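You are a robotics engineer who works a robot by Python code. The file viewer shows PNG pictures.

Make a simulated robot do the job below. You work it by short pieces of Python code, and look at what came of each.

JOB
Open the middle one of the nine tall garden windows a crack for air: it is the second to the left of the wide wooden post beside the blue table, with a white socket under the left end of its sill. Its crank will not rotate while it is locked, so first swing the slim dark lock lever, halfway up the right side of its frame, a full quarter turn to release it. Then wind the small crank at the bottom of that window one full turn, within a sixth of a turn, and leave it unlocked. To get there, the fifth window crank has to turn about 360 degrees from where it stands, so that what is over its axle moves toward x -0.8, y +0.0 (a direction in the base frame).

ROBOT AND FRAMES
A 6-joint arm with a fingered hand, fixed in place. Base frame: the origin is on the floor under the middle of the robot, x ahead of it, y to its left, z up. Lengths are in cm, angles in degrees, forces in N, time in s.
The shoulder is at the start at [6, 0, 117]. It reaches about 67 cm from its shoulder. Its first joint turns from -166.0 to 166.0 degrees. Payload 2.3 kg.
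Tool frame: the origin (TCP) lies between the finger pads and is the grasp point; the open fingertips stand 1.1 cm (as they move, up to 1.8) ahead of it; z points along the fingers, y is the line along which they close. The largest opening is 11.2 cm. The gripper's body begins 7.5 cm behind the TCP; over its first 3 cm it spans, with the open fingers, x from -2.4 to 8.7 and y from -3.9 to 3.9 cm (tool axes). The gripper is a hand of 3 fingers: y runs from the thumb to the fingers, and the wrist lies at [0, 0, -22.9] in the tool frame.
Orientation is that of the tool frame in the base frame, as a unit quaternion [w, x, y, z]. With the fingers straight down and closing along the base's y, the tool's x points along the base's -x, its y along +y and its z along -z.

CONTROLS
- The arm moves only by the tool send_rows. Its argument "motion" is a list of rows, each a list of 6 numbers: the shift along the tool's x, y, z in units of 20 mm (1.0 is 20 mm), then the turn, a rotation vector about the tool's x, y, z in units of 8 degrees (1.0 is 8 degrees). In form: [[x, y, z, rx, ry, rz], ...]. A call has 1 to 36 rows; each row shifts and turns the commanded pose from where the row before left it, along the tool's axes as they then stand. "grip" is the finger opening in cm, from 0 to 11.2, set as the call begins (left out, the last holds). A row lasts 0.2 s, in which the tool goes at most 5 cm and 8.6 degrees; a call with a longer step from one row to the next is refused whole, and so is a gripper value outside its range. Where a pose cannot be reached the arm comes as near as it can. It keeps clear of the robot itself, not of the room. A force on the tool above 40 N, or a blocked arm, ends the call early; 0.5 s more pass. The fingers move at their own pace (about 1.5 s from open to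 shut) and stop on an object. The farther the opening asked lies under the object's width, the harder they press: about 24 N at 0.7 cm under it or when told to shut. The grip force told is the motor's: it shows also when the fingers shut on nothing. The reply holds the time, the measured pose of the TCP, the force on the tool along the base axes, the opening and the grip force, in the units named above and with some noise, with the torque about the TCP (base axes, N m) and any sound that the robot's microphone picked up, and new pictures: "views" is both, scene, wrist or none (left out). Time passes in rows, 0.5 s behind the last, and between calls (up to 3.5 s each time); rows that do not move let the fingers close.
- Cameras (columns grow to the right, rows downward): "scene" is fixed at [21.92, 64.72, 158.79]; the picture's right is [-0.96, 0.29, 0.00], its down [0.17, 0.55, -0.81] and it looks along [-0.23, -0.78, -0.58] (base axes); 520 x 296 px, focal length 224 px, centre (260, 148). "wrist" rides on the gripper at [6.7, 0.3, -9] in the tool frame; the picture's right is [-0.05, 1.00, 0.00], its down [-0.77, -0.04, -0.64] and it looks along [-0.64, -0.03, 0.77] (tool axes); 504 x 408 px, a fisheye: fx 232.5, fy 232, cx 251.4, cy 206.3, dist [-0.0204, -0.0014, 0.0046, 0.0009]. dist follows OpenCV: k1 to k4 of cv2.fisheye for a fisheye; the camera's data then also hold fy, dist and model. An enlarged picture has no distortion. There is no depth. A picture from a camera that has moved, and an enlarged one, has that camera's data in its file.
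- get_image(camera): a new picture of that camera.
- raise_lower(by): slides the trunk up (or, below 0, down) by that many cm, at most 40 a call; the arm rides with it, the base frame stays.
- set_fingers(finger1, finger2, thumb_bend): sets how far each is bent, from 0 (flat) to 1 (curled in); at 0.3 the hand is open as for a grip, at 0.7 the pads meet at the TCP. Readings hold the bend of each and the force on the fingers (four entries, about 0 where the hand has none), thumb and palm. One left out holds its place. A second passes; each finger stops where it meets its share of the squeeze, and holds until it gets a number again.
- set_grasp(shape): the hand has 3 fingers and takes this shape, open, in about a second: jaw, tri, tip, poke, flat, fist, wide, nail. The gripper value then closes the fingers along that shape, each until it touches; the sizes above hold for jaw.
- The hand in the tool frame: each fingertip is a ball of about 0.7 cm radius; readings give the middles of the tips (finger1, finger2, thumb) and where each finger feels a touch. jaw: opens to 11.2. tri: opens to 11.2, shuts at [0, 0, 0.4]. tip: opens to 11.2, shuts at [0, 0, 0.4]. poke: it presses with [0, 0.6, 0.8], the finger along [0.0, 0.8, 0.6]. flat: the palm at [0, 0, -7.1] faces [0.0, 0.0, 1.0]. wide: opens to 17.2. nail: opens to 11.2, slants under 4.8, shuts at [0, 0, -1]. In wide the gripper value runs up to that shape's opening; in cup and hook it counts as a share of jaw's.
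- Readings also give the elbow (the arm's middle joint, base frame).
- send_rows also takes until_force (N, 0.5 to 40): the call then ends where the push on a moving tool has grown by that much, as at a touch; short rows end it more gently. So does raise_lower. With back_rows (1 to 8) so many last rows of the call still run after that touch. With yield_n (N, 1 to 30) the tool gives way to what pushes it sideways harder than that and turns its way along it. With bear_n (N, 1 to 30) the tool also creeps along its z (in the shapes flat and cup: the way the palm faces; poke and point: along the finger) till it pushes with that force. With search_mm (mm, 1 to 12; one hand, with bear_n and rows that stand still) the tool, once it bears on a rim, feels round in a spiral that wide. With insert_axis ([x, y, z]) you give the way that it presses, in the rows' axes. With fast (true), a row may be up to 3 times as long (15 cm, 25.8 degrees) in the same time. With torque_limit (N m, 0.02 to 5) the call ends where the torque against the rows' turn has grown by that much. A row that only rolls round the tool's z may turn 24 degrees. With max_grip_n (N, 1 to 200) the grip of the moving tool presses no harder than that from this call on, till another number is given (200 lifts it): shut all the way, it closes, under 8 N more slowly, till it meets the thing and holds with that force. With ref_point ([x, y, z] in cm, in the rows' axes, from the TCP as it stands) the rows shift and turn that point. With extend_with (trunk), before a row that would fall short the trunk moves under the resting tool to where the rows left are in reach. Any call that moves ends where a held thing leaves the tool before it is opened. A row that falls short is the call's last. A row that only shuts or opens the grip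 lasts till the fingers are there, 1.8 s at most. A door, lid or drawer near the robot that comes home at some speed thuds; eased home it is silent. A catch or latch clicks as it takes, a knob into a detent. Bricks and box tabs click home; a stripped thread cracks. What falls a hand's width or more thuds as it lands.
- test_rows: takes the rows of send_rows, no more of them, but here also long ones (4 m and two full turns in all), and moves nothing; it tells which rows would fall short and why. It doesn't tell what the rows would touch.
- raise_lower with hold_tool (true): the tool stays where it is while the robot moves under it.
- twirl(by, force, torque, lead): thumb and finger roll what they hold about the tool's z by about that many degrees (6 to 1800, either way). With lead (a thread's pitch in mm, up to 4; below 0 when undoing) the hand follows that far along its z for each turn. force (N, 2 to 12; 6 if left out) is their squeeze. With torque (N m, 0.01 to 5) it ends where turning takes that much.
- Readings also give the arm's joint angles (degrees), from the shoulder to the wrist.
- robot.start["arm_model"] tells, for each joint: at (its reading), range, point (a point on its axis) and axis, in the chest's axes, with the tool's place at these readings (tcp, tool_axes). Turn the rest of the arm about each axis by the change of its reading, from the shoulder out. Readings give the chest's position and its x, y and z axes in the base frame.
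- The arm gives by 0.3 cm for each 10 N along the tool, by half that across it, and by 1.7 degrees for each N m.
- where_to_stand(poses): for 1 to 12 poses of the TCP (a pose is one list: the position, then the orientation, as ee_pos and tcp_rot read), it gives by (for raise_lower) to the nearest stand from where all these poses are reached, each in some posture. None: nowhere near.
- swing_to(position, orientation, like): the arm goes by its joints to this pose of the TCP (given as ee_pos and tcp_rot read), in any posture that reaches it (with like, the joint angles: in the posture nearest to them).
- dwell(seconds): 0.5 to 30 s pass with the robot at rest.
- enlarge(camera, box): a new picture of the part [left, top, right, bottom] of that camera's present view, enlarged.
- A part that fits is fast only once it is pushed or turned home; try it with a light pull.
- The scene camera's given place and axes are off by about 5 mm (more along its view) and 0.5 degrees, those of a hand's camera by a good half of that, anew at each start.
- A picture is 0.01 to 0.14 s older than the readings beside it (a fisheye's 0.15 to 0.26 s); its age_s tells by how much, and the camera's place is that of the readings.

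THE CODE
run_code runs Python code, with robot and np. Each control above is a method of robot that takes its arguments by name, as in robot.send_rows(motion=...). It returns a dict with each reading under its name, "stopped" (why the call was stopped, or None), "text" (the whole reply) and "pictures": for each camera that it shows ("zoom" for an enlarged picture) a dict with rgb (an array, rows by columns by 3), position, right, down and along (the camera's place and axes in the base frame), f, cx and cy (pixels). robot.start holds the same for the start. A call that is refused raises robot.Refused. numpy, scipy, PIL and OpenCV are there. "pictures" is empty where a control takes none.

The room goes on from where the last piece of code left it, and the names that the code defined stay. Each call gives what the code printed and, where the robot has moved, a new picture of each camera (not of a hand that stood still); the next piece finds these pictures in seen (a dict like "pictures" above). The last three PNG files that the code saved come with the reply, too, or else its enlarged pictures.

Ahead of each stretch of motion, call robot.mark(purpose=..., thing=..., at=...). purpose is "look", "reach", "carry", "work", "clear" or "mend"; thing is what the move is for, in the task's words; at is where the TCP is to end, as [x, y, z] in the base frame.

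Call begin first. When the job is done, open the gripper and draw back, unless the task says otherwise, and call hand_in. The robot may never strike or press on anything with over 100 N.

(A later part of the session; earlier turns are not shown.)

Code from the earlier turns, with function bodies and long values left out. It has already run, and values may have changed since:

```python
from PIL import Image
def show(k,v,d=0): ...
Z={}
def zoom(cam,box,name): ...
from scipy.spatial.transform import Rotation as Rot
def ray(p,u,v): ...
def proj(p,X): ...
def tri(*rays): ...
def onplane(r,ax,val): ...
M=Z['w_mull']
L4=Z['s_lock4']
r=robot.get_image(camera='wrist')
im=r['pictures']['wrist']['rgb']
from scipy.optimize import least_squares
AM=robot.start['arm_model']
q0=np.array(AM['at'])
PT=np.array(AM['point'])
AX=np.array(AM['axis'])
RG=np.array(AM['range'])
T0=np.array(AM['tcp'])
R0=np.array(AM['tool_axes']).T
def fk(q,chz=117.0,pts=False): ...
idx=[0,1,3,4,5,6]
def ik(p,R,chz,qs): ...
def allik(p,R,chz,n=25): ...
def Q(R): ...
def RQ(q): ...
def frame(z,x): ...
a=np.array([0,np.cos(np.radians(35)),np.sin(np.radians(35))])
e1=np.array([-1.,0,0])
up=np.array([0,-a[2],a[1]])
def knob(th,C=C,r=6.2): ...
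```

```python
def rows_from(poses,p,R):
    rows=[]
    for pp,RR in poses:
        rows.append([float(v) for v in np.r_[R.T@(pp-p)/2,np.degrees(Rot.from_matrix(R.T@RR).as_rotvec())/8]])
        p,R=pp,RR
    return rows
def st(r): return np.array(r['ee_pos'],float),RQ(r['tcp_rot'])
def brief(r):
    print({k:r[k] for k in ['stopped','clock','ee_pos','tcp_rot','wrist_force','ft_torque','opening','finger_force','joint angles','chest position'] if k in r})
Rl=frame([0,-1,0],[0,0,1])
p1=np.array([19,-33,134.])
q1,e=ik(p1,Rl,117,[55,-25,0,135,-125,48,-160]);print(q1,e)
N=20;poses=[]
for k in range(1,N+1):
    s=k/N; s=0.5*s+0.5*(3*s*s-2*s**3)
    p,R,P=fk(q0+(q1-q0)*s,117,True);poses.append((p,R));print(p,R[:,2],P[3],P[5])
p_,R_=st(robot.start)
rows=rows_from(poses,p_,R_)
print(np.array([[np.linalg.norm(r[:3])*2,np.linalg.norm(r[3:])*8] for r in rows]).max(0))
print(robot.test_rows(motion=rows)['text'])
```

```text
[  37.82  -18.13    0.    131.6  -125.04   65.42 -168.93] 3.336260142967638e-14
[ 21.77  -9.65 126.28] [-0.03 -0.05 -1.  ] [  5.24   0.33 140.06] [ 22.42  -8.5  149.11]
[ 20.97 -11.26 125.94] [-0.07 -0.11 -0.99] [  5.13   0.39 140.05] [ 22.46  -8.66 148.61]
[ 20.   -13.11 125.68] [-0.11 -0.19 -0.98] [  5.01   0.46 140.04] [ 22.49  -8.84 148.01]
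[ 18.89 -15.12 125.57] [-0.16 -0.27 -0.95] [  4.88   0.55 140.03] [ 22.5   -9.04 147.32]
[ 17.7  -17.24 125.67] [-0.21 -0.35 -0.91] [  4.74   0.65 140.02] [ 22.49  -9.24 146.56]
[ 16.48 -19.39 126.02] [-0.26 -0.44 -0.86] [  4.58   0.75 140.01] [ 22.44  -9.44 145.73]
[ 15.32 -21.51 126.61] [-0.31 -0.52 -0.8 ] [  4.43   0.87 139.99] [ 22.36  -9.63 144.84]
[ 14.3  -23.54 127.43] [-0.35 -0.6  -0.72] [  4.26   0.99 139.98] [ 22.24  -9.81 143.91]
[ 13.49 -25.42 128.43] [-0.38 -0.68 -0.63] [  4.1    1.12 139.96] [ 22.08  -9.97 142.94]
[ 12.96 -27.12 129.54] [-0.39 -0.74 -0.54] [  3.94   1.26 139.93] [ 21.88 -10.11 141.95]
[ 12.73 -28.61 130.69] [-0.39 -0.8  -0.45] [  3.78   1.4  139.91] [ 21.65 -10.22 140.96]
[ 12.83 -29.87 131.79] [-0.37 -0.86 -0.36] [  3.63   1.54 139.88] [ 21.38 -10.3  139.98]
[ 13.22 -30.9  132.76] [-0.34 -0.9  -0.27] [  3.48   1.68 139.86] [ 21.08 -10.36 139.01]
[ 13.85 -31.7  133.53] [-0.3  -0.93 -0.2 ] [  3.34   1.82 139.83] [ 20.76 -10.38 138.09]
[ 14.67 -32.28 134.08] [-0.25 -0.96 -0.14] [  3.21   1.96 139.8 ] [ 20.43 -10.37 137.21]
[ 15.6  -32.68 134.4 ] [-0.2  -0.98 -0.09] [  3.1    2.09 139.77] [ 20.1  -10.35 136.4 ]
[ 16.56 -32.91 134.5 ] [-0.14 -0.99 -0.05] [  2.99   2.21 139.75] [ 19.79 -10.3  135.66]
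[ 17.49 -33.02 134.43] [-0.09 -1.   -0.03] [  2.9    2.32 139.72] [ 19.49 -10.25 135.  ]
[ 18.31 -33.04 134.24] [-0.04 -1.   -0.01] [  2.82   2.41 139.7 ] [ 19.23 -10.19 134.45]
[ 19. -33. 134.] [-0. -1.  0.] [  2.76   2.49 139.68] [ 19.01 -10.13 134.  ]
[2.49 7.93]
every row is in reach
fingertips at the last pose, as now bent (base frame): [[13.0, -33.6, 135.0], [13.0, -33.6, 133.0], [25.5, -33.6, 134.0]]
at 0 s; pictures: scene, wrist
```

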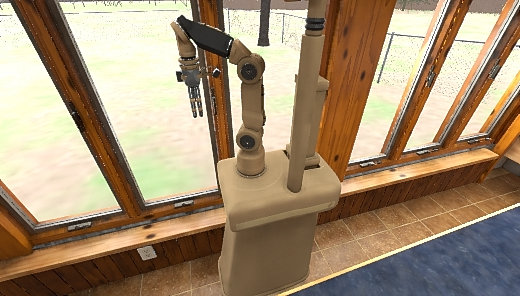

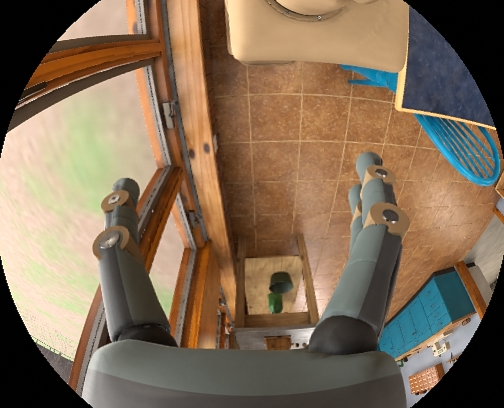

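```python
robot.mark(purpose='reach',thing='lock lever',at=[19,-33,108])
r=robot.send_rows(motion=rows,views='both');brief(r)
WA=r['pictures']['wrist']
def zoom_at(cam,p,X,half,name,gam=0.7,sc=2):
    u,v=proj(p,X); H,Wd=p['rgb'].shape[:2]
    box=[int(max(0,u-half)),int(max(0,v-half)),int(min(Wd,u+half)),int(min(H,v+half))]
    z=robot.enlarge(camera=cam,box=box)['pictures']['zoom'];Z[name]=z
    im=Image.fromarray(z['rgb']).point(lambda v:255*(v/255)**gam); im.resize((im.width*sc,im.height*sc),Image.LANCZOS).save(name+'.png')
    return z
z=zoom_at('wrist',WA,[13.3,-43,112],45,'A')
```

```text
{'stopped': None, 'clock': 5.2, 'ee_pos': [19.27, -33.23, 134.04], 'tcp_rot': [0.502, 0.499, -0.5, 0.499], 'wrist_force': [0.5, 0.2, -0.3], 'ft_torque': [0.01, 0.01, 0.01], 'opening': 11.19, 'finger_force': 0.0, 'joint angles': [37.8, -16.3, 0.0, 130.2, -125.3, 65.8, -168.9], 'chest position': [-0.05, 0.12, 117.02]}
at 5 s; pictures: scene, wrist, A.png
```

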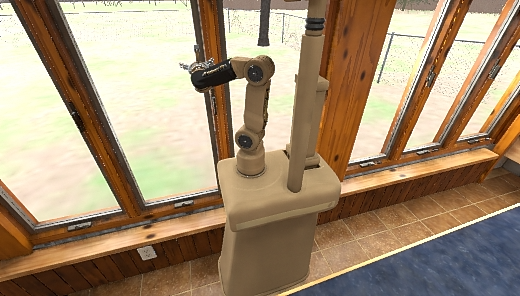

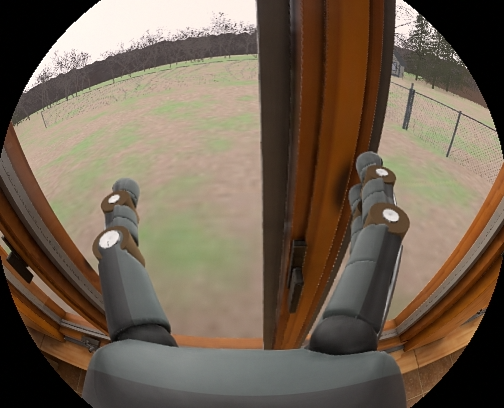

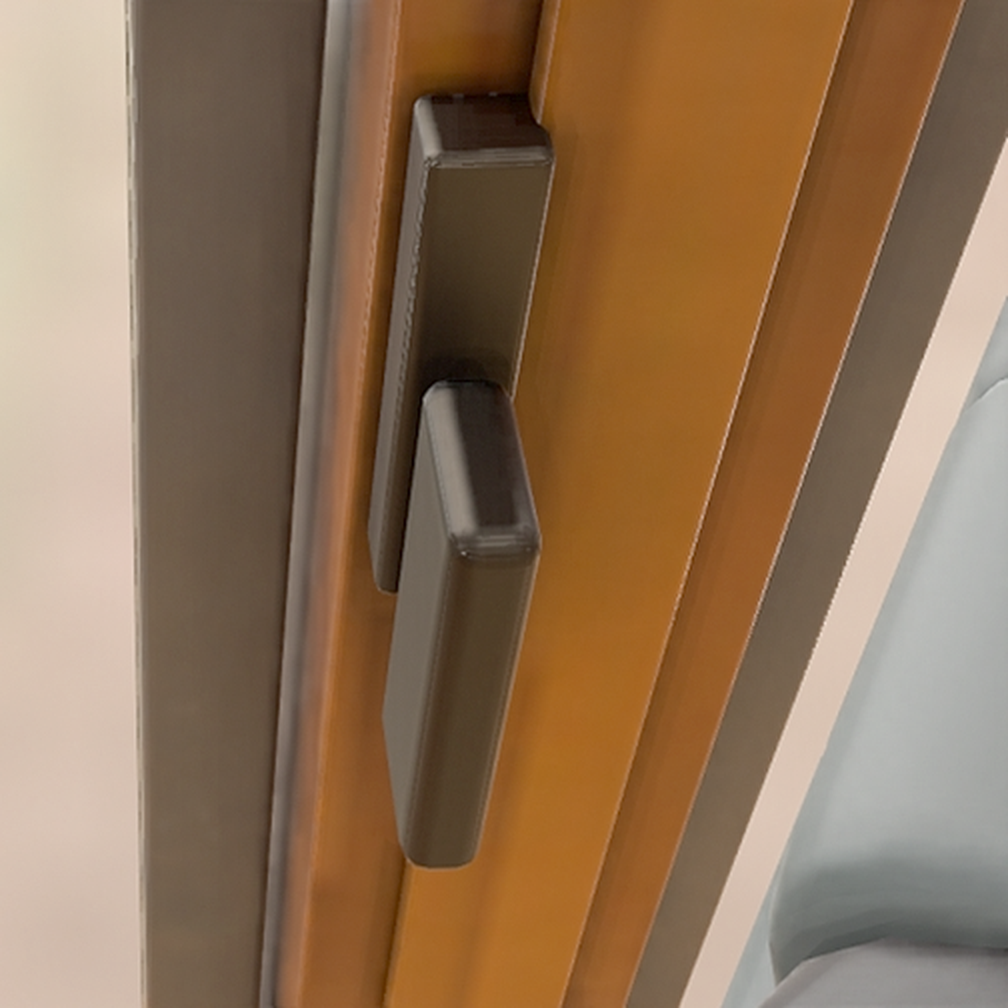

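```python
r=robot.raise_lower(by=-26);brief(r)
r=robot.get_image(camera='wrist');WB=r['pictures']['wrist']
z=zoom_at('wrist',WB,[13.3,-43,111],75,'B')
```

```text
{'stopped': None, 'clock': 8.9, 'ee_pos': [19.3, -33.11, 108.1], 'tcp_rot': [0.502, 0.499, -0.5, 0.499], 'wrist_force': [-0.8, 0.3, -0.2], 'ft_torque': [0.03, 0.02, -0.03], 'opening': 11.19, 'finger_force': 0.1, 'joint angles': [38.0, -16.3, 0.0, 130.4, -125.6, 65.7, -168.6], 'chest position': [-0.13, 0.09, 91.01]}
at 9 s; pictures: scene, wrist, B.png
```

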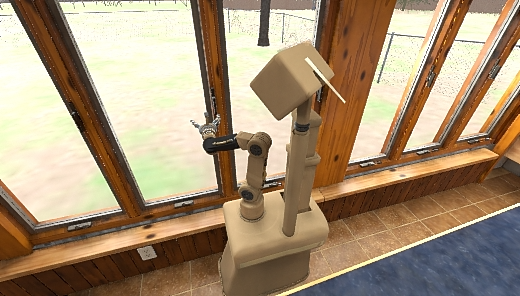

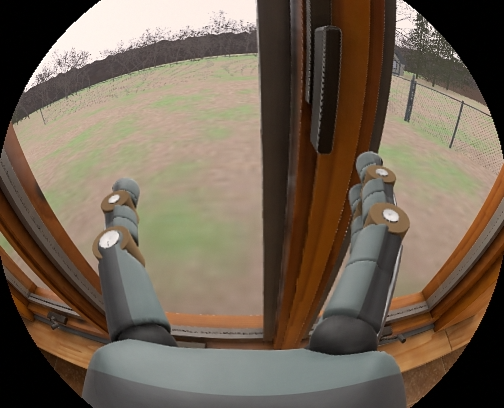

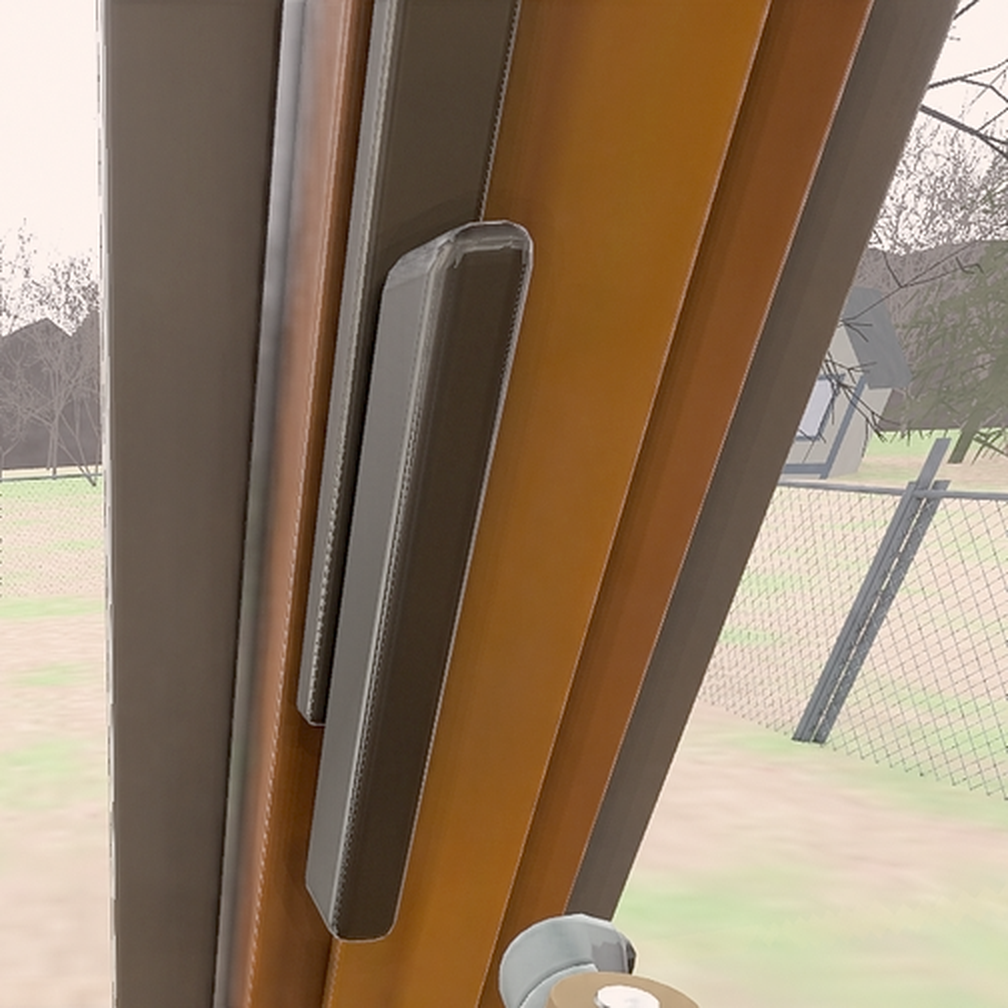

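```python
A=Z['A'];B=Z['B']
P={'front top mid':((495,548),(487,240)),'front top +x':((455,552),(448,250)),'front top -x':((536,548),(528,245)),'front bot mid':((441,866),(362,939)),'front bot +x':((408,858),(333,932)),'front bot -x':((474,860),(392,932)),
'back top +x':((424,398),(388,275)),'back bot +x':((383,718),(307,885)),'plate front bot +x':((383,590),(313,723)),'plate back bot +x':((368,540),(297,705))}
for k,(u,v) in P.items(): print(k,tri(ray(A,u[0]/2,u[1]/2),ray(B,v[0]/2,v[1]/2)))
for y in [-44,-44.5,-45]:
    print('plate top',onplane(ray(A,430/2,163/2),1,y),onplane(ray(A,550/2,160/2),1,y),'back',onplane(ray(A,416/2,100/2),1,y-1.1))
zoom('wrist',[290,0,360,60],'B2')
im=Image.fromarray(Z['B2']['rgb']).point(lambda v:255*(v/255)**0.6); im.resize((1008,1008),Image.LANCZOS).save('B2.png')
```

```text
front top mid (array([ 13.95, -38.82, 116.37]), [0.02, 0.02])
front top +x (array([ 14.42, -38.81, 116.31]), [0.01, 0.01])
front top -x (array([ 13.45, -38.84, 116.31]), [0.03, 0.03])
front bot mid (array([ 13.91, -38.89, 107.5 ]), [0.02, 0.02])
front bot +x (array([ 14.42, -38.97, 107.62]), [0.04, 0.04])
front bot -x (array([ 13.4 , -38.91, 107.61]), [0.0, 0.0])
back top +x (array([ 14.49, -41.03, 116.33]), [0.0, 0.0])
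back bot +x (array([ 14.47, -41.12, 107.62]), [0.0, 0.0])
plate front bot +x (array([ 14.6 , -41.64, 110.52]), [0.02, 0.02])
plate back bot +x (array([ 14.75, -42.39, 110.67]), [0.03, 0.03])
plate top [ 14.05 -44.   117.53] [ 12.39 -44.   117.51] back [ 14.09 -45.1  117.6 ]
plate top [ 13.93 -44.5  116.93] [ 12.23 -44.5  116.92] back [ 13.98 -45.6  117.04]
plate top [ 13.81 -45.   116.34] [ 12.07 -45.   116.33] back [ 13.87 -46.1  116.48]
B2 {'position': array([ 18.91, -24.36, 114.82]), 'right': array([-1.  ,  0.  , -0.04]), 'down': array([ 0.04,  0.63, -0.77]), 'along': array([ 0.03, -0.77, -0.63]), 'f': 722.0, 'cx': -93.2, 'cy': 1043.2, 'age_s': 0.194, 'rgb': (504, 504, 3)}
at 9 s; pictures: B2.png
```

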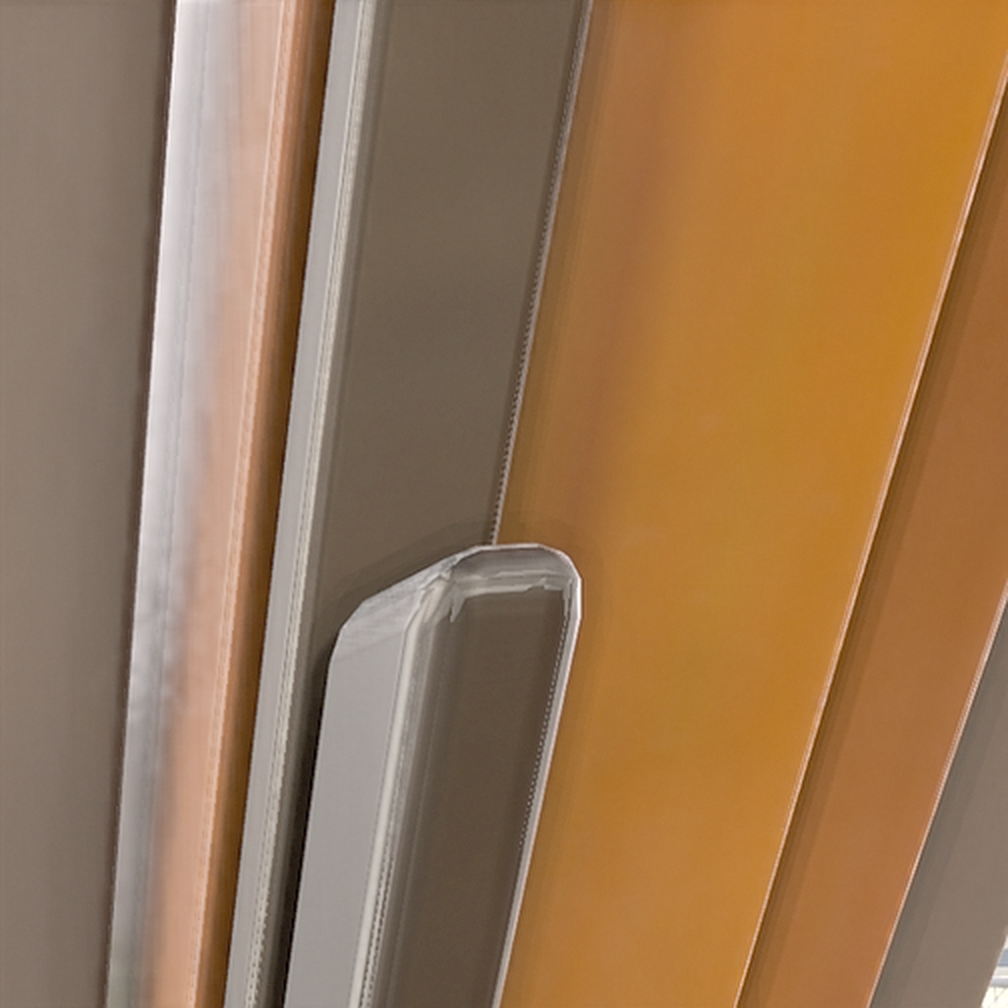

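```python
def now():
    r=robot.get_image(camera='wrist'); return r
print([k for k in r.keys()])
pc=np.array([19.29,-33.15,108.08]);Rc=Rl.copy()
G=np.array([13.92,-39.5,109.3])
def bez(P,s):
    P=[np.array(p,float) for p in P]
    while len(P)>1: P=[(1-s)*P[i]+s*P[i+1] for i in range(len(P)-1)]
    return P[0]
ease=lambda s:0.4*s+0.6*(3*s*s-2*s**3)
N=12
poses=[(bez([pc,[14.5,-33.6,109.2],[13.92,-34.5,109.3],[13.92,-36.5,109.3],G],ease(k/N)),Rl) for k in range(1,N+1)]
for p,_ in poses: print(p)
rows=rows_from(poses,pc,Rc)
t=robot.test_rows(motion=rows)['text'];print(t)
if 'every row' in t:
    robot.mark(purpose='reach',thing='lock lever',at=list(map(float,G)))
    r=robot.send_rows(motion=rows,grip=4.0,views='wrist');brief(r);print(r['fingertips'])
    pc=G.copy()
    z=zoom_at('wrist',r['pictures']['wrist'],[13.9,-40,110.5],100,'C')
```

```text
['stopped', 'text', 'taken', 'pictures']
[ 18.48 -33.24 108.27]
[ 17.45 -33.39 108.51]
[ 16.42 -33.62 108.74]
[ 15.53 -33.95 108.95]
[ 14.86 -34.41 109.1 ]
[ 14.4 -35.  109.2]
[ 14.13 -35.72 109.26]
[ 14.   -36.54 109.28]
[ 13.94 -37.4  109.3 ]
[ 13.92 -38.24 109.3 ]
[ 13.92 -38.97 109.3 ]
[ 13.92 -39.5  109.3 ]
every row is in reach
fingertips at the last pose, as now bent (base frame): [[7.6, -40.0, 110.3], [7.6, -40.0, 108.3], [20.1, -39.9, 109.2]]
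{'stopped': None, 'clock': 12.3, 'ee_pos': [13.79, -39.64, 109.33], 'tcp_rot': [0.501, 0.5, -0.499, 0.5], 'wrist_force': [0.4, 0.0, -0.5], 'ft_torque': [-0.02, -0.03, 0.02], 'opening': 4.12, 'finger_force': 0.0, 'joint angles': [64.5, -13.1, 0.0, 124.3, -137.0, 38.2, -148.0], 'chest position': [-0.13, 0.08, 91.01]}
[[1.04, 2.64, 0.38], [-1.01, 2.7, 0.43], [-0.02, -2.81, 0.3]]
at 12 s; pictures: scene, wrist, C.png
```

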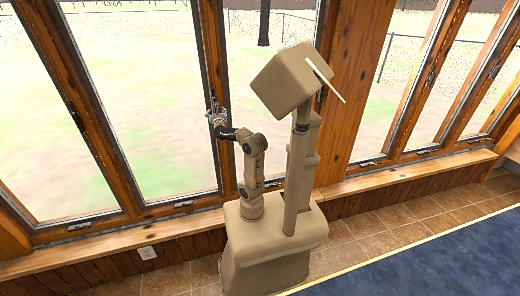

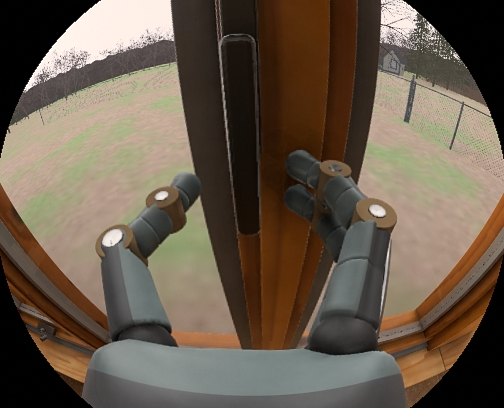

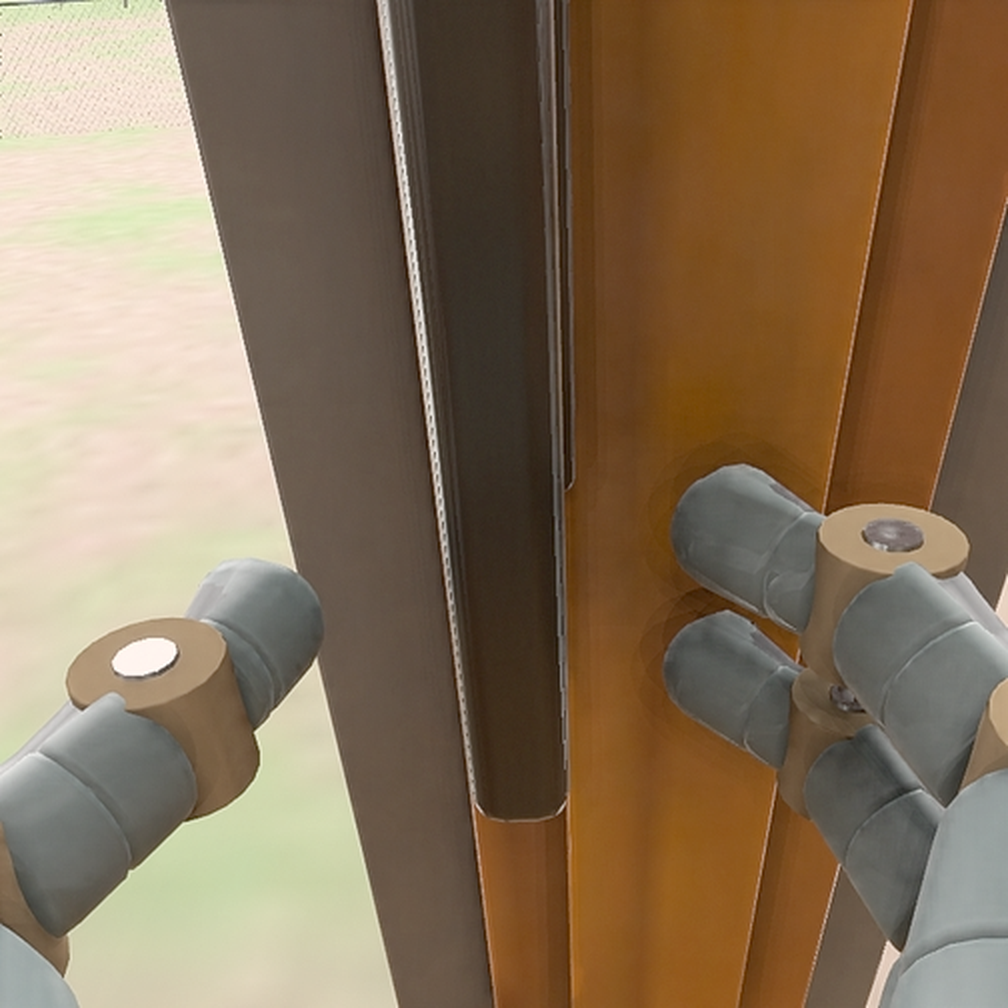

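```python
Cw=Z['C']
print(onplane(ray(Cw,521/2,819/2),1,-38.88), tri(ray(Cw,521/2,819/2),ray(A,441/2,866/2),ray(B,362/2,939/2)))
PV=np.array([13.92,-39.5,115.5])
def lev(ang):
    Ry=Rot.from_rotvec(np.array([0,-1,0])*np.radians(ang)).as_matrix()
    return PV+Ry@(G-PV),Ry@Rl
print(lev(90))
robot.mark(purpose='work',thing='lock lever',at=[float(v) for v in lev(90)[0]])
r=robot.send_rows(motion=[[0]*6],grip=0,max_grip_n=12);brief(r);print(r['fingertips'],r['finger forces'])
rows=rows_from([lev(t) for t in [2,4,6,9,12,15]],G,Rl)
r=robot.send_rows(motion=rows,until_force=7,views='wrist');print(r['text'])
```

```text
[ 13.98 -38.88 107.39] (array([ 13.94, -38.84, 107.51]), [0.07, 0.06, 0.02])
(array([ 20.12, -39.5 , 115.5 ]), array([[-1., -0.,  0.],
       [ 0.,  0., -1.],
       [ 0., -1.,  0.]]))
{'stopped': None, 'clock': 14.2, 'ee_pos': [13.8, -39.68, 109.31], 'tcp_rot': [0.502, 0.499, -0.5, 0.499], 'wrist_force': [0.0, -1.4, 0.3], 'ft_torque': [0.03, 0.0, -0.01], 'opening': 1.0, 'finger_force': 12.1, 'joint angles': [64.5, -13.0, 0.0, 124.3, -137.0, 38.2, -148.0], 'chest position': [-0.12, 0.07, 91.01]}
[[0.98, 1.3, 0.43], [-0.99, 1.22, 0.28], [-0.02, -0.83, 0.31]] [3.6, 4.1, 0.0, 0.0, 7.9, 0.1]
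clock: 15.5
ee_pos: [14.0, -39.56, 109.36]
tcp_rot: [-0.479, -0.474, 0.523, -0.521]
wrist_force: [-4.9, -1.2, 3.5]
ft_torque: [-0.03, 0.06, -0.04]
opening: 0.93
finger_force: 11.9
shape: jaw
bend: [0.65, 0.64, 0.69]
finger forces: [5.9, 7.0, 0.1, 0.0, 8.7, 0.0]
fingertips: [[0.98, 1.3, 0.43], [-1.05, 1.45, 0.4], [-0.01, -0.75, 0.33]]
touch: [[0.91, 0.9, 0.42], [-1.1, 1.05, 0.35], [-0.06, -0.24, 0.33]]
joint angles: [63.5, -12.6, 0.0, 124.0, -136.1, 39.4, -144.0]
elbow: [5.18, 1.85, 114.44]
joints allow a turn about the tool's z of: [310.0, -30.0]
trunk travel left (down, up): [-26.6, 32.4]
chest position: [-0.22, 0.09, 90.93]
chest axes: [[1.0, 0.0001, 0.0022], [-0.0001, 1.0, -0.0009], [-0.0022, 0.0009, 1.0]]
stopped in row 4: the force on the tool changed by as much as was asked; the commanded pose now lies on the row's line, as far along as the tool got
at 16 s; pictures: scene, wrist
```

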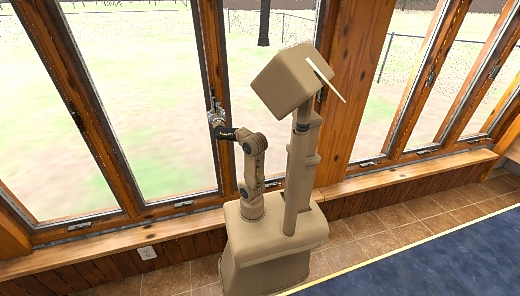

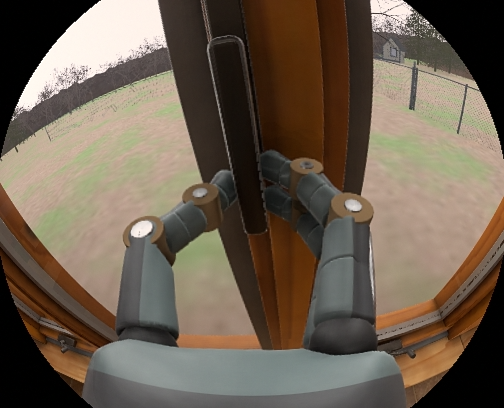

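```python
r1=r
Wd=r['pictures']['wrist']
z=zoom_at('wrist',Wd,[13.9,-40,112],125,'D')
im=Image.open('D.png').convert('RGB')
from PIL import ImageDraw
d=ImageDraw.Draw(im)
for X in [[14.42,-38.82,116.31],[13.45,-38.84,116.31],[14.42,-38.9,107.6],[13.4,-38.9,107.6]]:
    u,v=proj(z,X)*2; d.ellipse([u-4,v-4,u+4,v+4],outline=(255,0,0))
im.save('D.png')
```

```text
at 16 s; pictures: D.png
```

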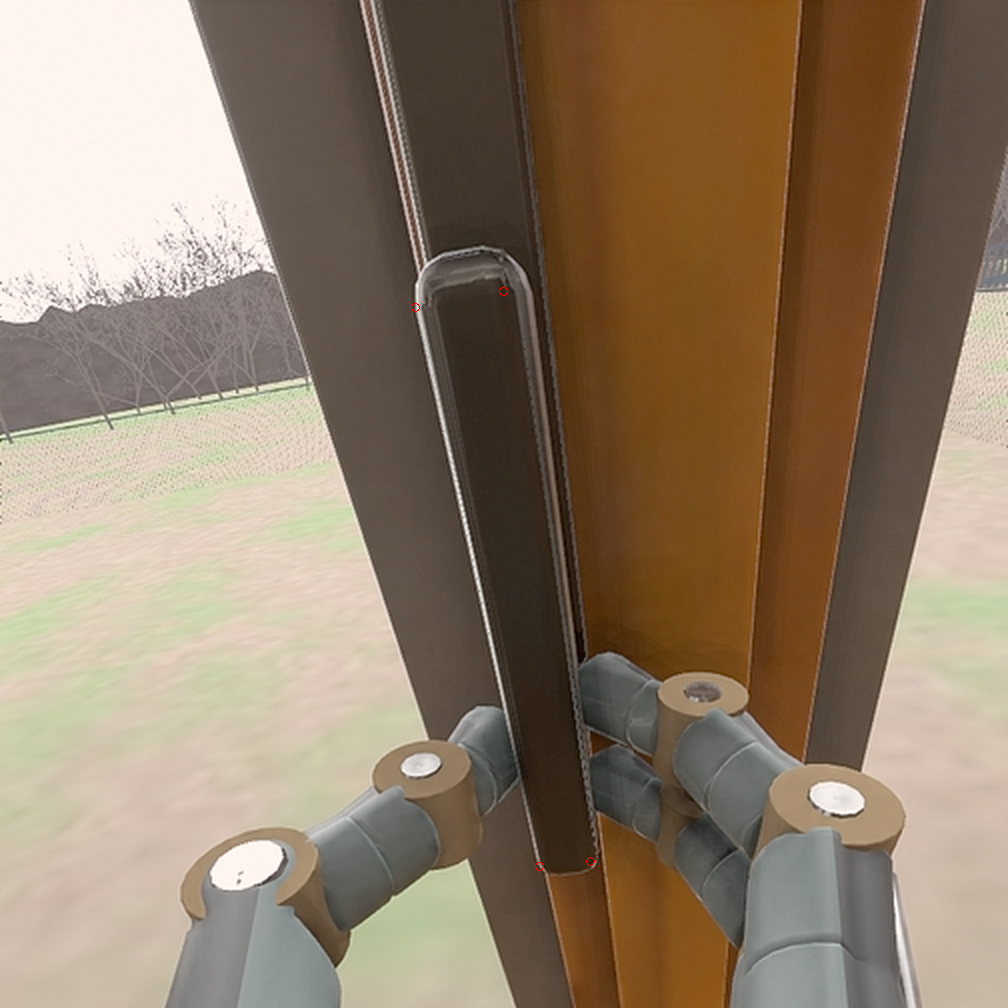

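```python
pm,Rm=st(r1)
print(np.degrees(Rot.from_matrix(Rl.T@Rm).as_rotvec()))
pn=np.array([13.72,-39.62,109.3])
r=robot.send_rows(motion=rows_from([(pn,Rl)],pm+np.array([0.08,0,0]),Rm));brief(r)
PV=np.array([13.72,-40.0,115.5])
def lev2(ang,fr=0.5):
    Rx=Rot.from_rotvec(np.array([1,0,0])*np.radians(ang)).as_matrix()
    Rh=Rot.from_rotvec(np.array([1,0,0])*np.radians(ang*fr)).as_matrix()
    tip=pn+Rl[:,2]*0.4
    return PV+Rx@(tip-PV)-(Rh@Rl)[:,2]*0.4,Rh@Rl
rows=rows_from([lev2(t,0) for t in [2,4,6,9,12]],pn,Rl)
r=robot.send_rows(motion=rows,until_force=7,views='wrist');print(r['text'])
```

```text
[-0.4   0.17  5.22]
{'stopped': None, 'clock': 16.1, 'ee_pos': [13.7, -39.5, 109.26], 'tcp_rot': [0.494, 0.498, -0.502, 0.506], 'wrist_force': [1.1, -0.1, 3.9], 'ft_torque': [-0.04, 0.01, 0.0], 'opening': 0.93, 'finger_force': 12.0, 'joint angles': [65.2, -13.2, 0.0, 124.5, -138.1, 37.0, -145.5], 'chest position': [-0.08, 0.05, 91.09]}
clock: 17.5
ee_pos: [13.74, -38.34, 109.32]
tcp_rot: [0.494, 0.5, -0.501, 0.505]
wrist_force: [-0.1, -3.2, 4.2]
ft_torque: [0.03, 0.02, -0.02]
opening: 0.86
finger_force: 11.9
shape: jaw
bend: [0.66, 0.66, 0.68]
finger forces: [4.4, 5.1, 0.1, 0.1, 10.0, 0.1]
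fingertips: [[0.96, 1.16, 0.39], [-0.99, 1.24, 0.35], [-0.01, -0.99, 0.32]]
touch: [[1.01, 0.69, 0.33], [-1.04, 0.72, 0.34], [-0.09, -0.44, 0.31]]
joint angles: [63.8, -16.3, 0.0, 126.6, -135.2, 37.5, -148.7]
elbow: [4.34, 3.42, 113.98]
joints allow a turn about the tool's z of: [320.0, -20.0]
trunk travel left (down, up): [-26.6, 32.4]
chest position: [-0.06, -0.03, 91.01]
chest axes: [[1.0, -0.0001, 0.0011], [0.0001, 1.0, -0.0003], [-0.0011, 0.0003, 1.0]]
at 18 s; pictures: scene, wrist
```

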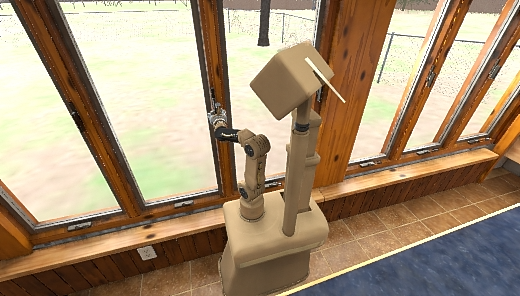

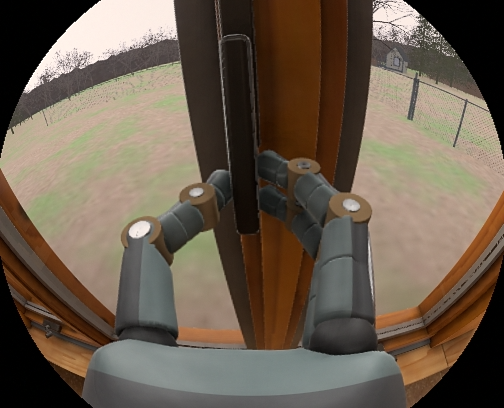

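```python
r2=r
z=zoom_at('wrist',r['pictures']['wrist'],[13.9,-39,112],125,'E')
im=Image.open('E.png').convert('RGB')
d=ImageDraw.Draw(im)
for ang,col in [(0,(255,0,0)),(11,(0,255,0))]:
  for X in [[14.42,-38.82,116.4],[13.35,-38.84,116.4],[14.42,-38.86,107.5],[13.35,-38.86,107.5]]:
    Xr=PV+Rot.from_rotvec([np.radians(ang),0,0]).apply(np.array(X)-PV)
    u,v=proj(z,Xr)*2; d.ellipse([u-4,v-4,u+4,v+4],outline=col)
im.save('E.png')
```

```text
at 18 s; pictures: E.png
```

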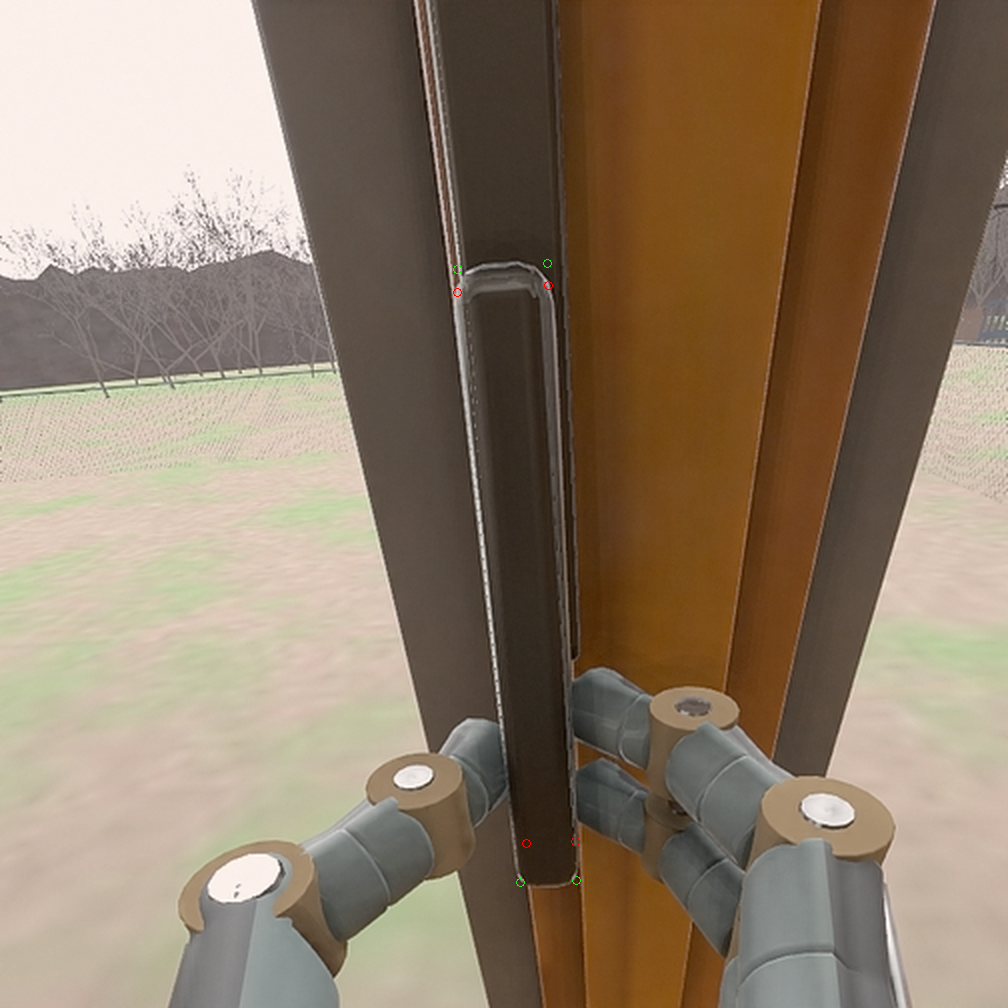

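```python
pc,Rc=lev2(12,0)
def levp(ang,PVv=None,lift=0.12):
    PVv=PV if PVv is None else PVv
    Rx=Rot.from_rotvec(np.array([1,0,0])*np.radians(ang)).as_matrix()
    Rh=Rot.from_rotvec(np.array([1,0,0])*np.radians((ang-12)*0.45)).as_matrix()
    tip=pn+Rl[:,2]*0.4+np.array([0,0,lift])
    return PVv+Rx@(tip-PVv)-(Rh@Rl)[:,2]*0.4,Rh@Rl
q=np.array(r['joint angles'])
angs=list(range(16,93,4))
for t in angs:
    p,R=levp(t);q,e=ik(p,R,91,q);print(t,p,q.round(0),round(e,2))
print(robot.test_rows(motion=rows_from([levp(t) for t in angs],pc,Rc))['text'])
```

```text
16 [ 13.72 -37.94 109.66] [  63.  -18.    0.  125. -126.   35. -158.] 0.0
20 [ 13.72 -37.54 109.8 ] [  62.  -19.    0.  124. -118.   34. -165.] 0.0
24 [ 13.72 -37.15 109.98] [  62.  -20.    0.  123. -110.   33. -172.] 0.12
28 [ 13.72 -36.77 110.17] [  63.  -21.    0.  123. -109.   31. -172.] 0.77
32 [ 13.72 -36.4  110.4 ] [  63.  -22.    0.  124. -108.   30. -172.] 1.43
36 [ 13.72 -36.05 110.64] [  64.  -23.    0.  124. -107.   29. -172.] 2.11
40 [ 13.72 -35.72 110.92] [  64.  -24.    0.  124. -107.   27. -172.] 2.79
44 [ 13.72 -35.4  111.21] [  65.  -25.    0.  125. -106.   26. -172.] 3.49
48 [ 13.72 -35.11 111.53] [  66.  -25.    0.  125. -105.   25. -172.] 4.19
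52 [ 13.72 -34.84 111.86] [  66.  -26.    0.  125. -104.   24. -172.] 4.9
56 [ 13.72 -34.59 112.22] [  67.  -26.    0.  125. -103.   22. -172.] 5.61
60 [ 13.72 -34.37 112.59] [  67.  -26.    0.  125. -103.   21. -172.] 6.33
64 [ 13.72 -34.18 112.98] [  68.  -27.    0.  125. -102.   20. -172.] 7.05
68 [ 13.72 -34.01 113.37] [  68.  -27.    0.  125. -101.   19. -172.] 7.77
72 [ 13.72 -33.87 113.78] [  69.  -27.    0.  125. -101.   18. -172.] 8.5
76 [ 13.72 -33.75 114.2 ] [  69.  -27.    0.  125. -100.   17. -172.] 9.22
80 [ 13.72 -33.67 114.63] [  70.  -27.    0.  125.  -99.   17. -172.] 9.95
84 [ 13.72 -33.62 115.06] [  70.  -27.    0.  124.  -99.   16. -172.] 10.67
88 [ 13.72 -33.59 115.49] [  70.  -27.    0.  124.  -98.   15. -172.] 11.39
92 [ 13.72 -33.6  115.93] [  71.  -27.    0.  124.  -98.   15. -172.] 12.11
would fall short: row 4, 5, 6, 7, 8, 9, 10, 11, 12, 13, 14, 15, 16, 17, 18, 19, 20 (row 4: joint 6 at its end (1 is at the shoulder); short by 0.4 cm and 1.0 degrees; another posture of the arm reaches the last pose; with extend_with the robot looks for a place from which the rows are in reach)
fingertips at the last pose, as now bent (base frame): [[12.4, -34.5, 116.3], [12.4, -33.3, 114.7], [14.6, -33.8, 115.6]]
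at 18 s; pictures: scene, wrist
```

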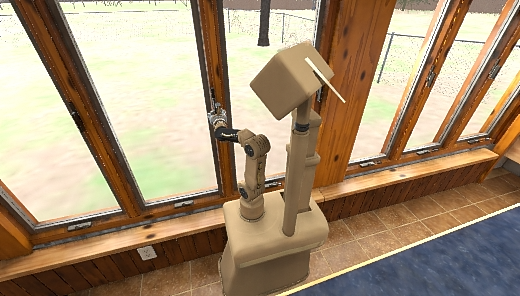

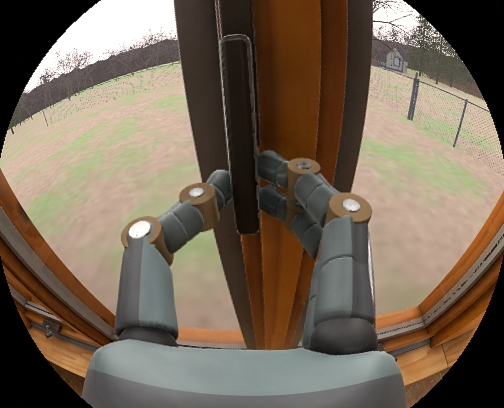

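```python
def levq(ang,tilt,PVv=None,lift=0.12):
    PVv=PV if PVv is None else PVv
    Rx=Rot.from_rotvec(np.array([1,0,0])*np.radians(ang)).as_matrix()
    Rh=Rot.from_rotvec(np.array([1,0,0])*np.radians(tilt)).as_matrix()
    tip=pn+Rl[:,2]*0.4+np.array([0,0,lift])
    return PVv+Rx@(tip-PVv)-(Rh@Rl)[:,2]*0.4,Rh@Rl
qn=np.array(r2['joint angles'])
for chz in [91,94,97,100,103]:
    print(chz,'now',ik(*levq(12,0),chz,qn)[0].round(0),round(ik(*levq(12,0),chz,qn)[1],2))
    for ang in [50,90]:
        for tilt in [0,5,10,15,20,25]:
            q,e=ik(*levq(ang,tilt),chz,qn)
            if e<0.05: print('    ',ang,tilt,q.round(0))
```

```text
91 now [  64.  -17.    0.  126. -134.   38. -151.] 0.0
     50 0 [  58.  -25.    0.  127. -118.   40. -169.]
94 now [  64.  -15.    0.  133. -145.   44. -141.] 0.0
     50 0 [  58.  -24.    0.  135. -130.   44. -157.]
     50 5 [  58.  -25.    0.  130. -113.   38. -171.]
97 now [  64.  -11.    0.  139. -155.   52. -134.] 0.0
     50 0 [  58.  -22.    0.  141. -141.   50. -147.]
     50 5 [  58.  -23.    0.  137. -126.   42. -157.]
     50 10 [  58.  -24.    0.  132. -109.   37. -172.]
     90 0 [  54.  -28.    0.  135. -123.   45. -165.]
100 now [  64.   -6.    0.  143. -163.   62. -129.] 0.0
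     50 0 [  58.  -18.    0.  147. -150.   58. -138.]
     50 5 [  58.  -20.    0.  143. -138.   48. -146.]
     50 10 [  58.  -22.    0.  138. -123.   40. -157.]
     90 0 [  54.  -26.    0.  142. -134.   50. -154.]
     90 5 [  54.  -27.    0.  137. -119.   44. -166.]
103 now [  61.   -0.    0.  146. -164.   70. -128.] 0.66
     50 10 [  58.  -18.    0.  144. -136.   45. -144.]
     50 15 [  59.  -20.    0.  140. -121.   37. -156.]
     90 5 [  54.  -25.    0.  144. -131.   48. -153.]
     90 10 [  55.  -26.    0.  139. -116.   41. -166.]
at 18 s; pictures: none, as the robot has not moved
```

```python
robot.mark(purpose='work',thing='lock lever',at=[float(v) for v in levq(90,0)[0]])
r=robot.raise_lower(by=7,hold_tool=True);brief(r)
if r['stopped'] is None:
    pm,Rm=st(r)
    pc=pm.copy();Rc=Rl.copy()
    rows=rows_from([levq(t,0) for t in [16,21,27,33,39,45,50]],pc,Rc)
    t=robot.test_rows(motion=rows)['text'];print(t)
    if 'every row' in t:
        r=robot.send_rows(motion=rows,until_force=10,views='both');print(r['text'])
        z=zoom_at('wrist',r['pictures']['wrist'],[13.9,-37,113],125,'F')
        zoom('scene',[200,88,230,122],'sF')
```

```text
{'stopped': None, 'clock': 19.2, 'ee_pos': [13.74, -38.29, 109.3], 'tcp_rot': [0.494, 0.499, -0.502, 0.505], 'wrist_force': [-0.8, -2.1, 5.7], 'ft_torque': [0.05, 0.0, -0.02], 'opening': 0.85, 'finger_force': 11.8, 'joint angles': [63.6, -8.5, 0.0, 140.5, -158.9, 56.1, -130.1], 'chest position': [-0.11, 0.11, 98.18]}
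every row is in reach
fingertips at the last pose, as now bent (base frame): [[12.4, -35.3, 112.5], [12.5, -35.3, 110.5], [14.7, -35.2, 111.6]]
clock: 21.1
ee_pos: [13.54, -35.18, 111.52]
tcp_rot: [-0.494, -0.5, 0.503, -0.503]
wrist_force: [1.1, -2.6, -1.7]
ft_torque: [0.09, 0.0, -0.02]
opening: 0.85
finger_force: 12.2
shape: jaw
bend: [0.67, 0.67, 0.68]
finger forces: [4.2, 5.5, 0.0, 0.1, 10.6, 0.0]
fingertips: [[0.96, 1.16, 0.39], [-0.99, 1.24, 0.35], [-0.01, -0.99, 0.32]]
touch: [[0.96, 0.72, 0.37], [-1.05, 0.62, 0.38], [0.06, -0.5, 0.25]]
joint angles: [58.0, -19.7, 0.0, 143.0, -145.1, 51.6, -141.7]
elbow: [3.7, 4.3, 120.62]
joints allow a turn about the tool's z of: [310.0, -30.0]
trunk travel left (down, up): [-33.6, 25.4]
chest position: [-0.09, 0.1, 98.15]
chest axes: [[1.0, 0.0, 0.0009], [0.0, 1.0, -0.0002], [-0.0009, 0.0002, 1.0]]
sF {'position': array([ 21.92,  64.72, 158.79]), 'right': array([-0.96,  0.29,  0.  ]), 'down': array([ 0.17,  0.55, -0.81]), 'along': array([-0.23, -0.78, -0.58]), 'f': 1953.6, 'cx': 651.8, 'cy': 522.4, 'age_s': 0.051, 'rgb': (296, 520, 3)}
at 21 s; pictures: scene, wrist, F.png, sF.png
```

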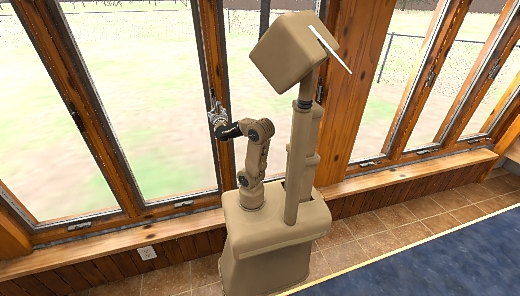

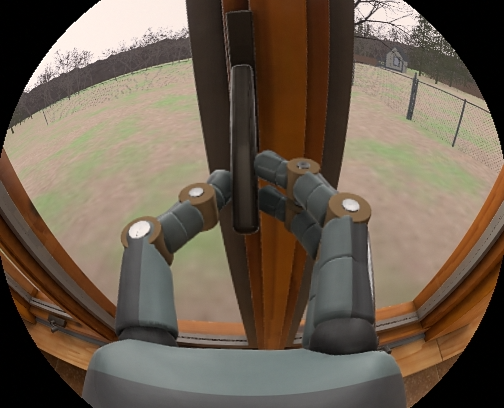

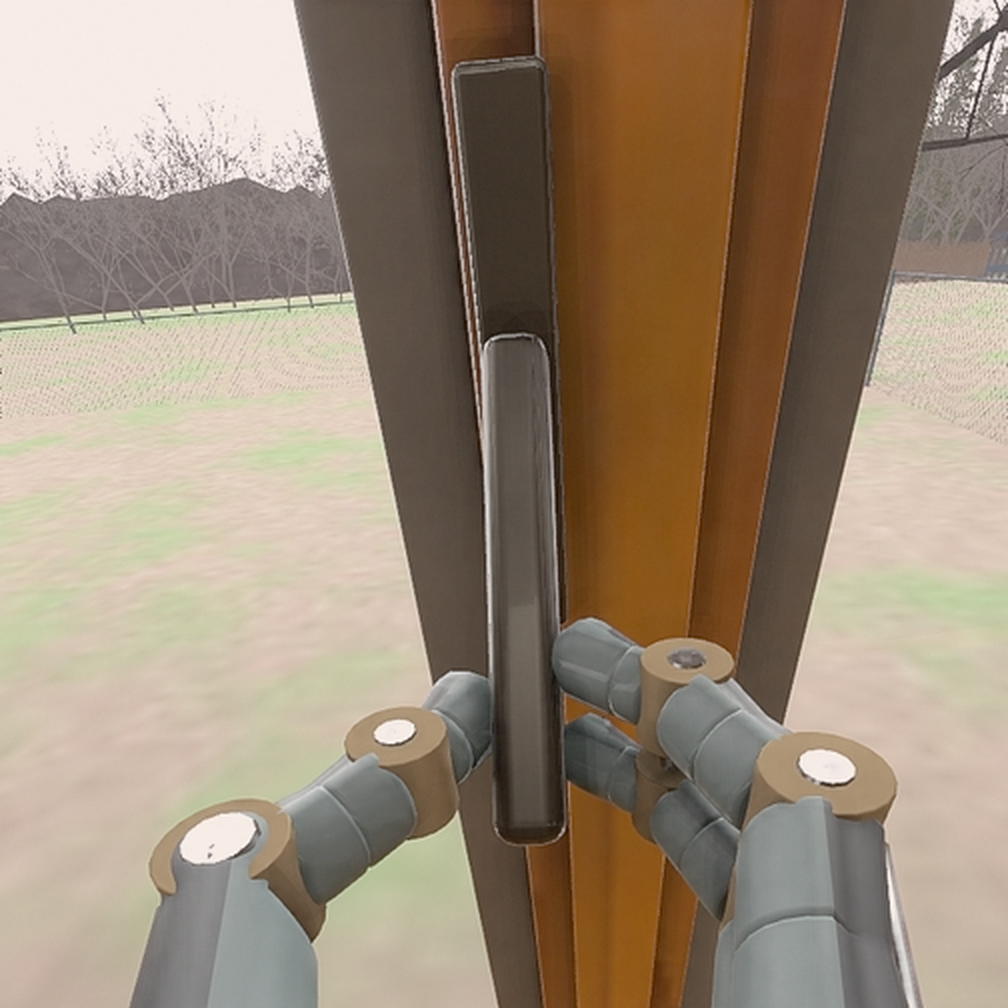

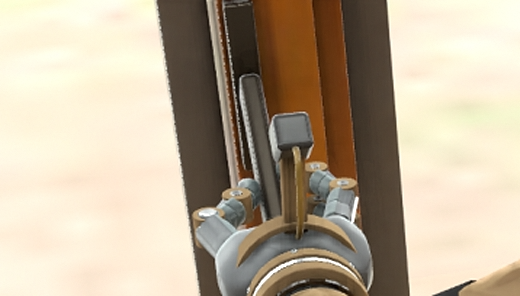

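```python
pc,Rc=levq(50,0)
angs=[56,62,68,74,80,84,87,90,92,94,96,98,100]
rows=rows_from([levq(t,0) for t in angs],pc,Rc)
t=robot.test_rows(motion=rows)['text'];print(t)
if 'every row' in t:
    r=robot.send_rows(motion=rows,until_force=5,views='both');print(r['text'])
    z=zoom_at('wrist',r['pictures']['wrist'],[13.9,-36,116],125,'Gz')
    zoom('scene',[200,88,230,122],'sG')
```

```text
every row is in reach
fingertips at the last pose, as now bent (base frame): [[12.4, -34.0, 117.5], [12.4, -34.0, 115.5], [14.6, -33.9, 116.5]]
clock: 24.5
ee_pos: [13.73, -33.56, 116.01]
tcp_rot: [0.494, 0.501, -0.502, 0.503]
wrist_force: [3.3, -1.5, -2.8]
ft_torque: [0.02, 0.06, -0.01]
opening: 0.74
finger_force: 11.6
shape: jaw
bend: [0.72, 0.66, 0.68]
finger forces: [0.9, 5.4, 0.1, 0.1, 9.4, 0.1]
fingertips: [[0.94, 0.35, 0.05], [-0.98, 1.31, 0.38], [0.12, -0.91, 0.22]]
touch: [[0.38, 0.56, 0.04], [-1.02, 0.8, 0.38], [-0.03, -0.42, 0.32]]
joint angles: [54.9, -27.5, 0.0, 135.4, -125.1, 44.4, -161.7]
elbow: [1.51, 6.52, 119.7]
joints allow a turn about the tool's z of: [330.0, -10.0]
trunk travel left (down, up): [-33.6, 25.4]
chest position: [-0.2, 0.06, 98.19]
chest axes: [[1.0, 0.0001, 0.0002], [-0.0001, 1.0, -0.0003], [-0.0002, 0.0003, 1.0]]
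stopped in row 13: the force on the tool changed by as much as was asked; the commanded pose now lies on the row's line, as far along as the tool got
sG {'position': array([ 21.92,  64.72, 158.79]), 'right': array([-0.96,  0.29,  0.  ]), 'down': array([ 0.17,  0.55, -0.81]), 'along': array([-0.23, -0.78, -0.58]), 'f': 1953.6, 'cx': 651.8, 'cy': 522.4, 'age_s': 0.027, 'rgb': (296, 520, 3)}
at 24 s; pictures: scene, wrist, Gz.png, sG.png
```

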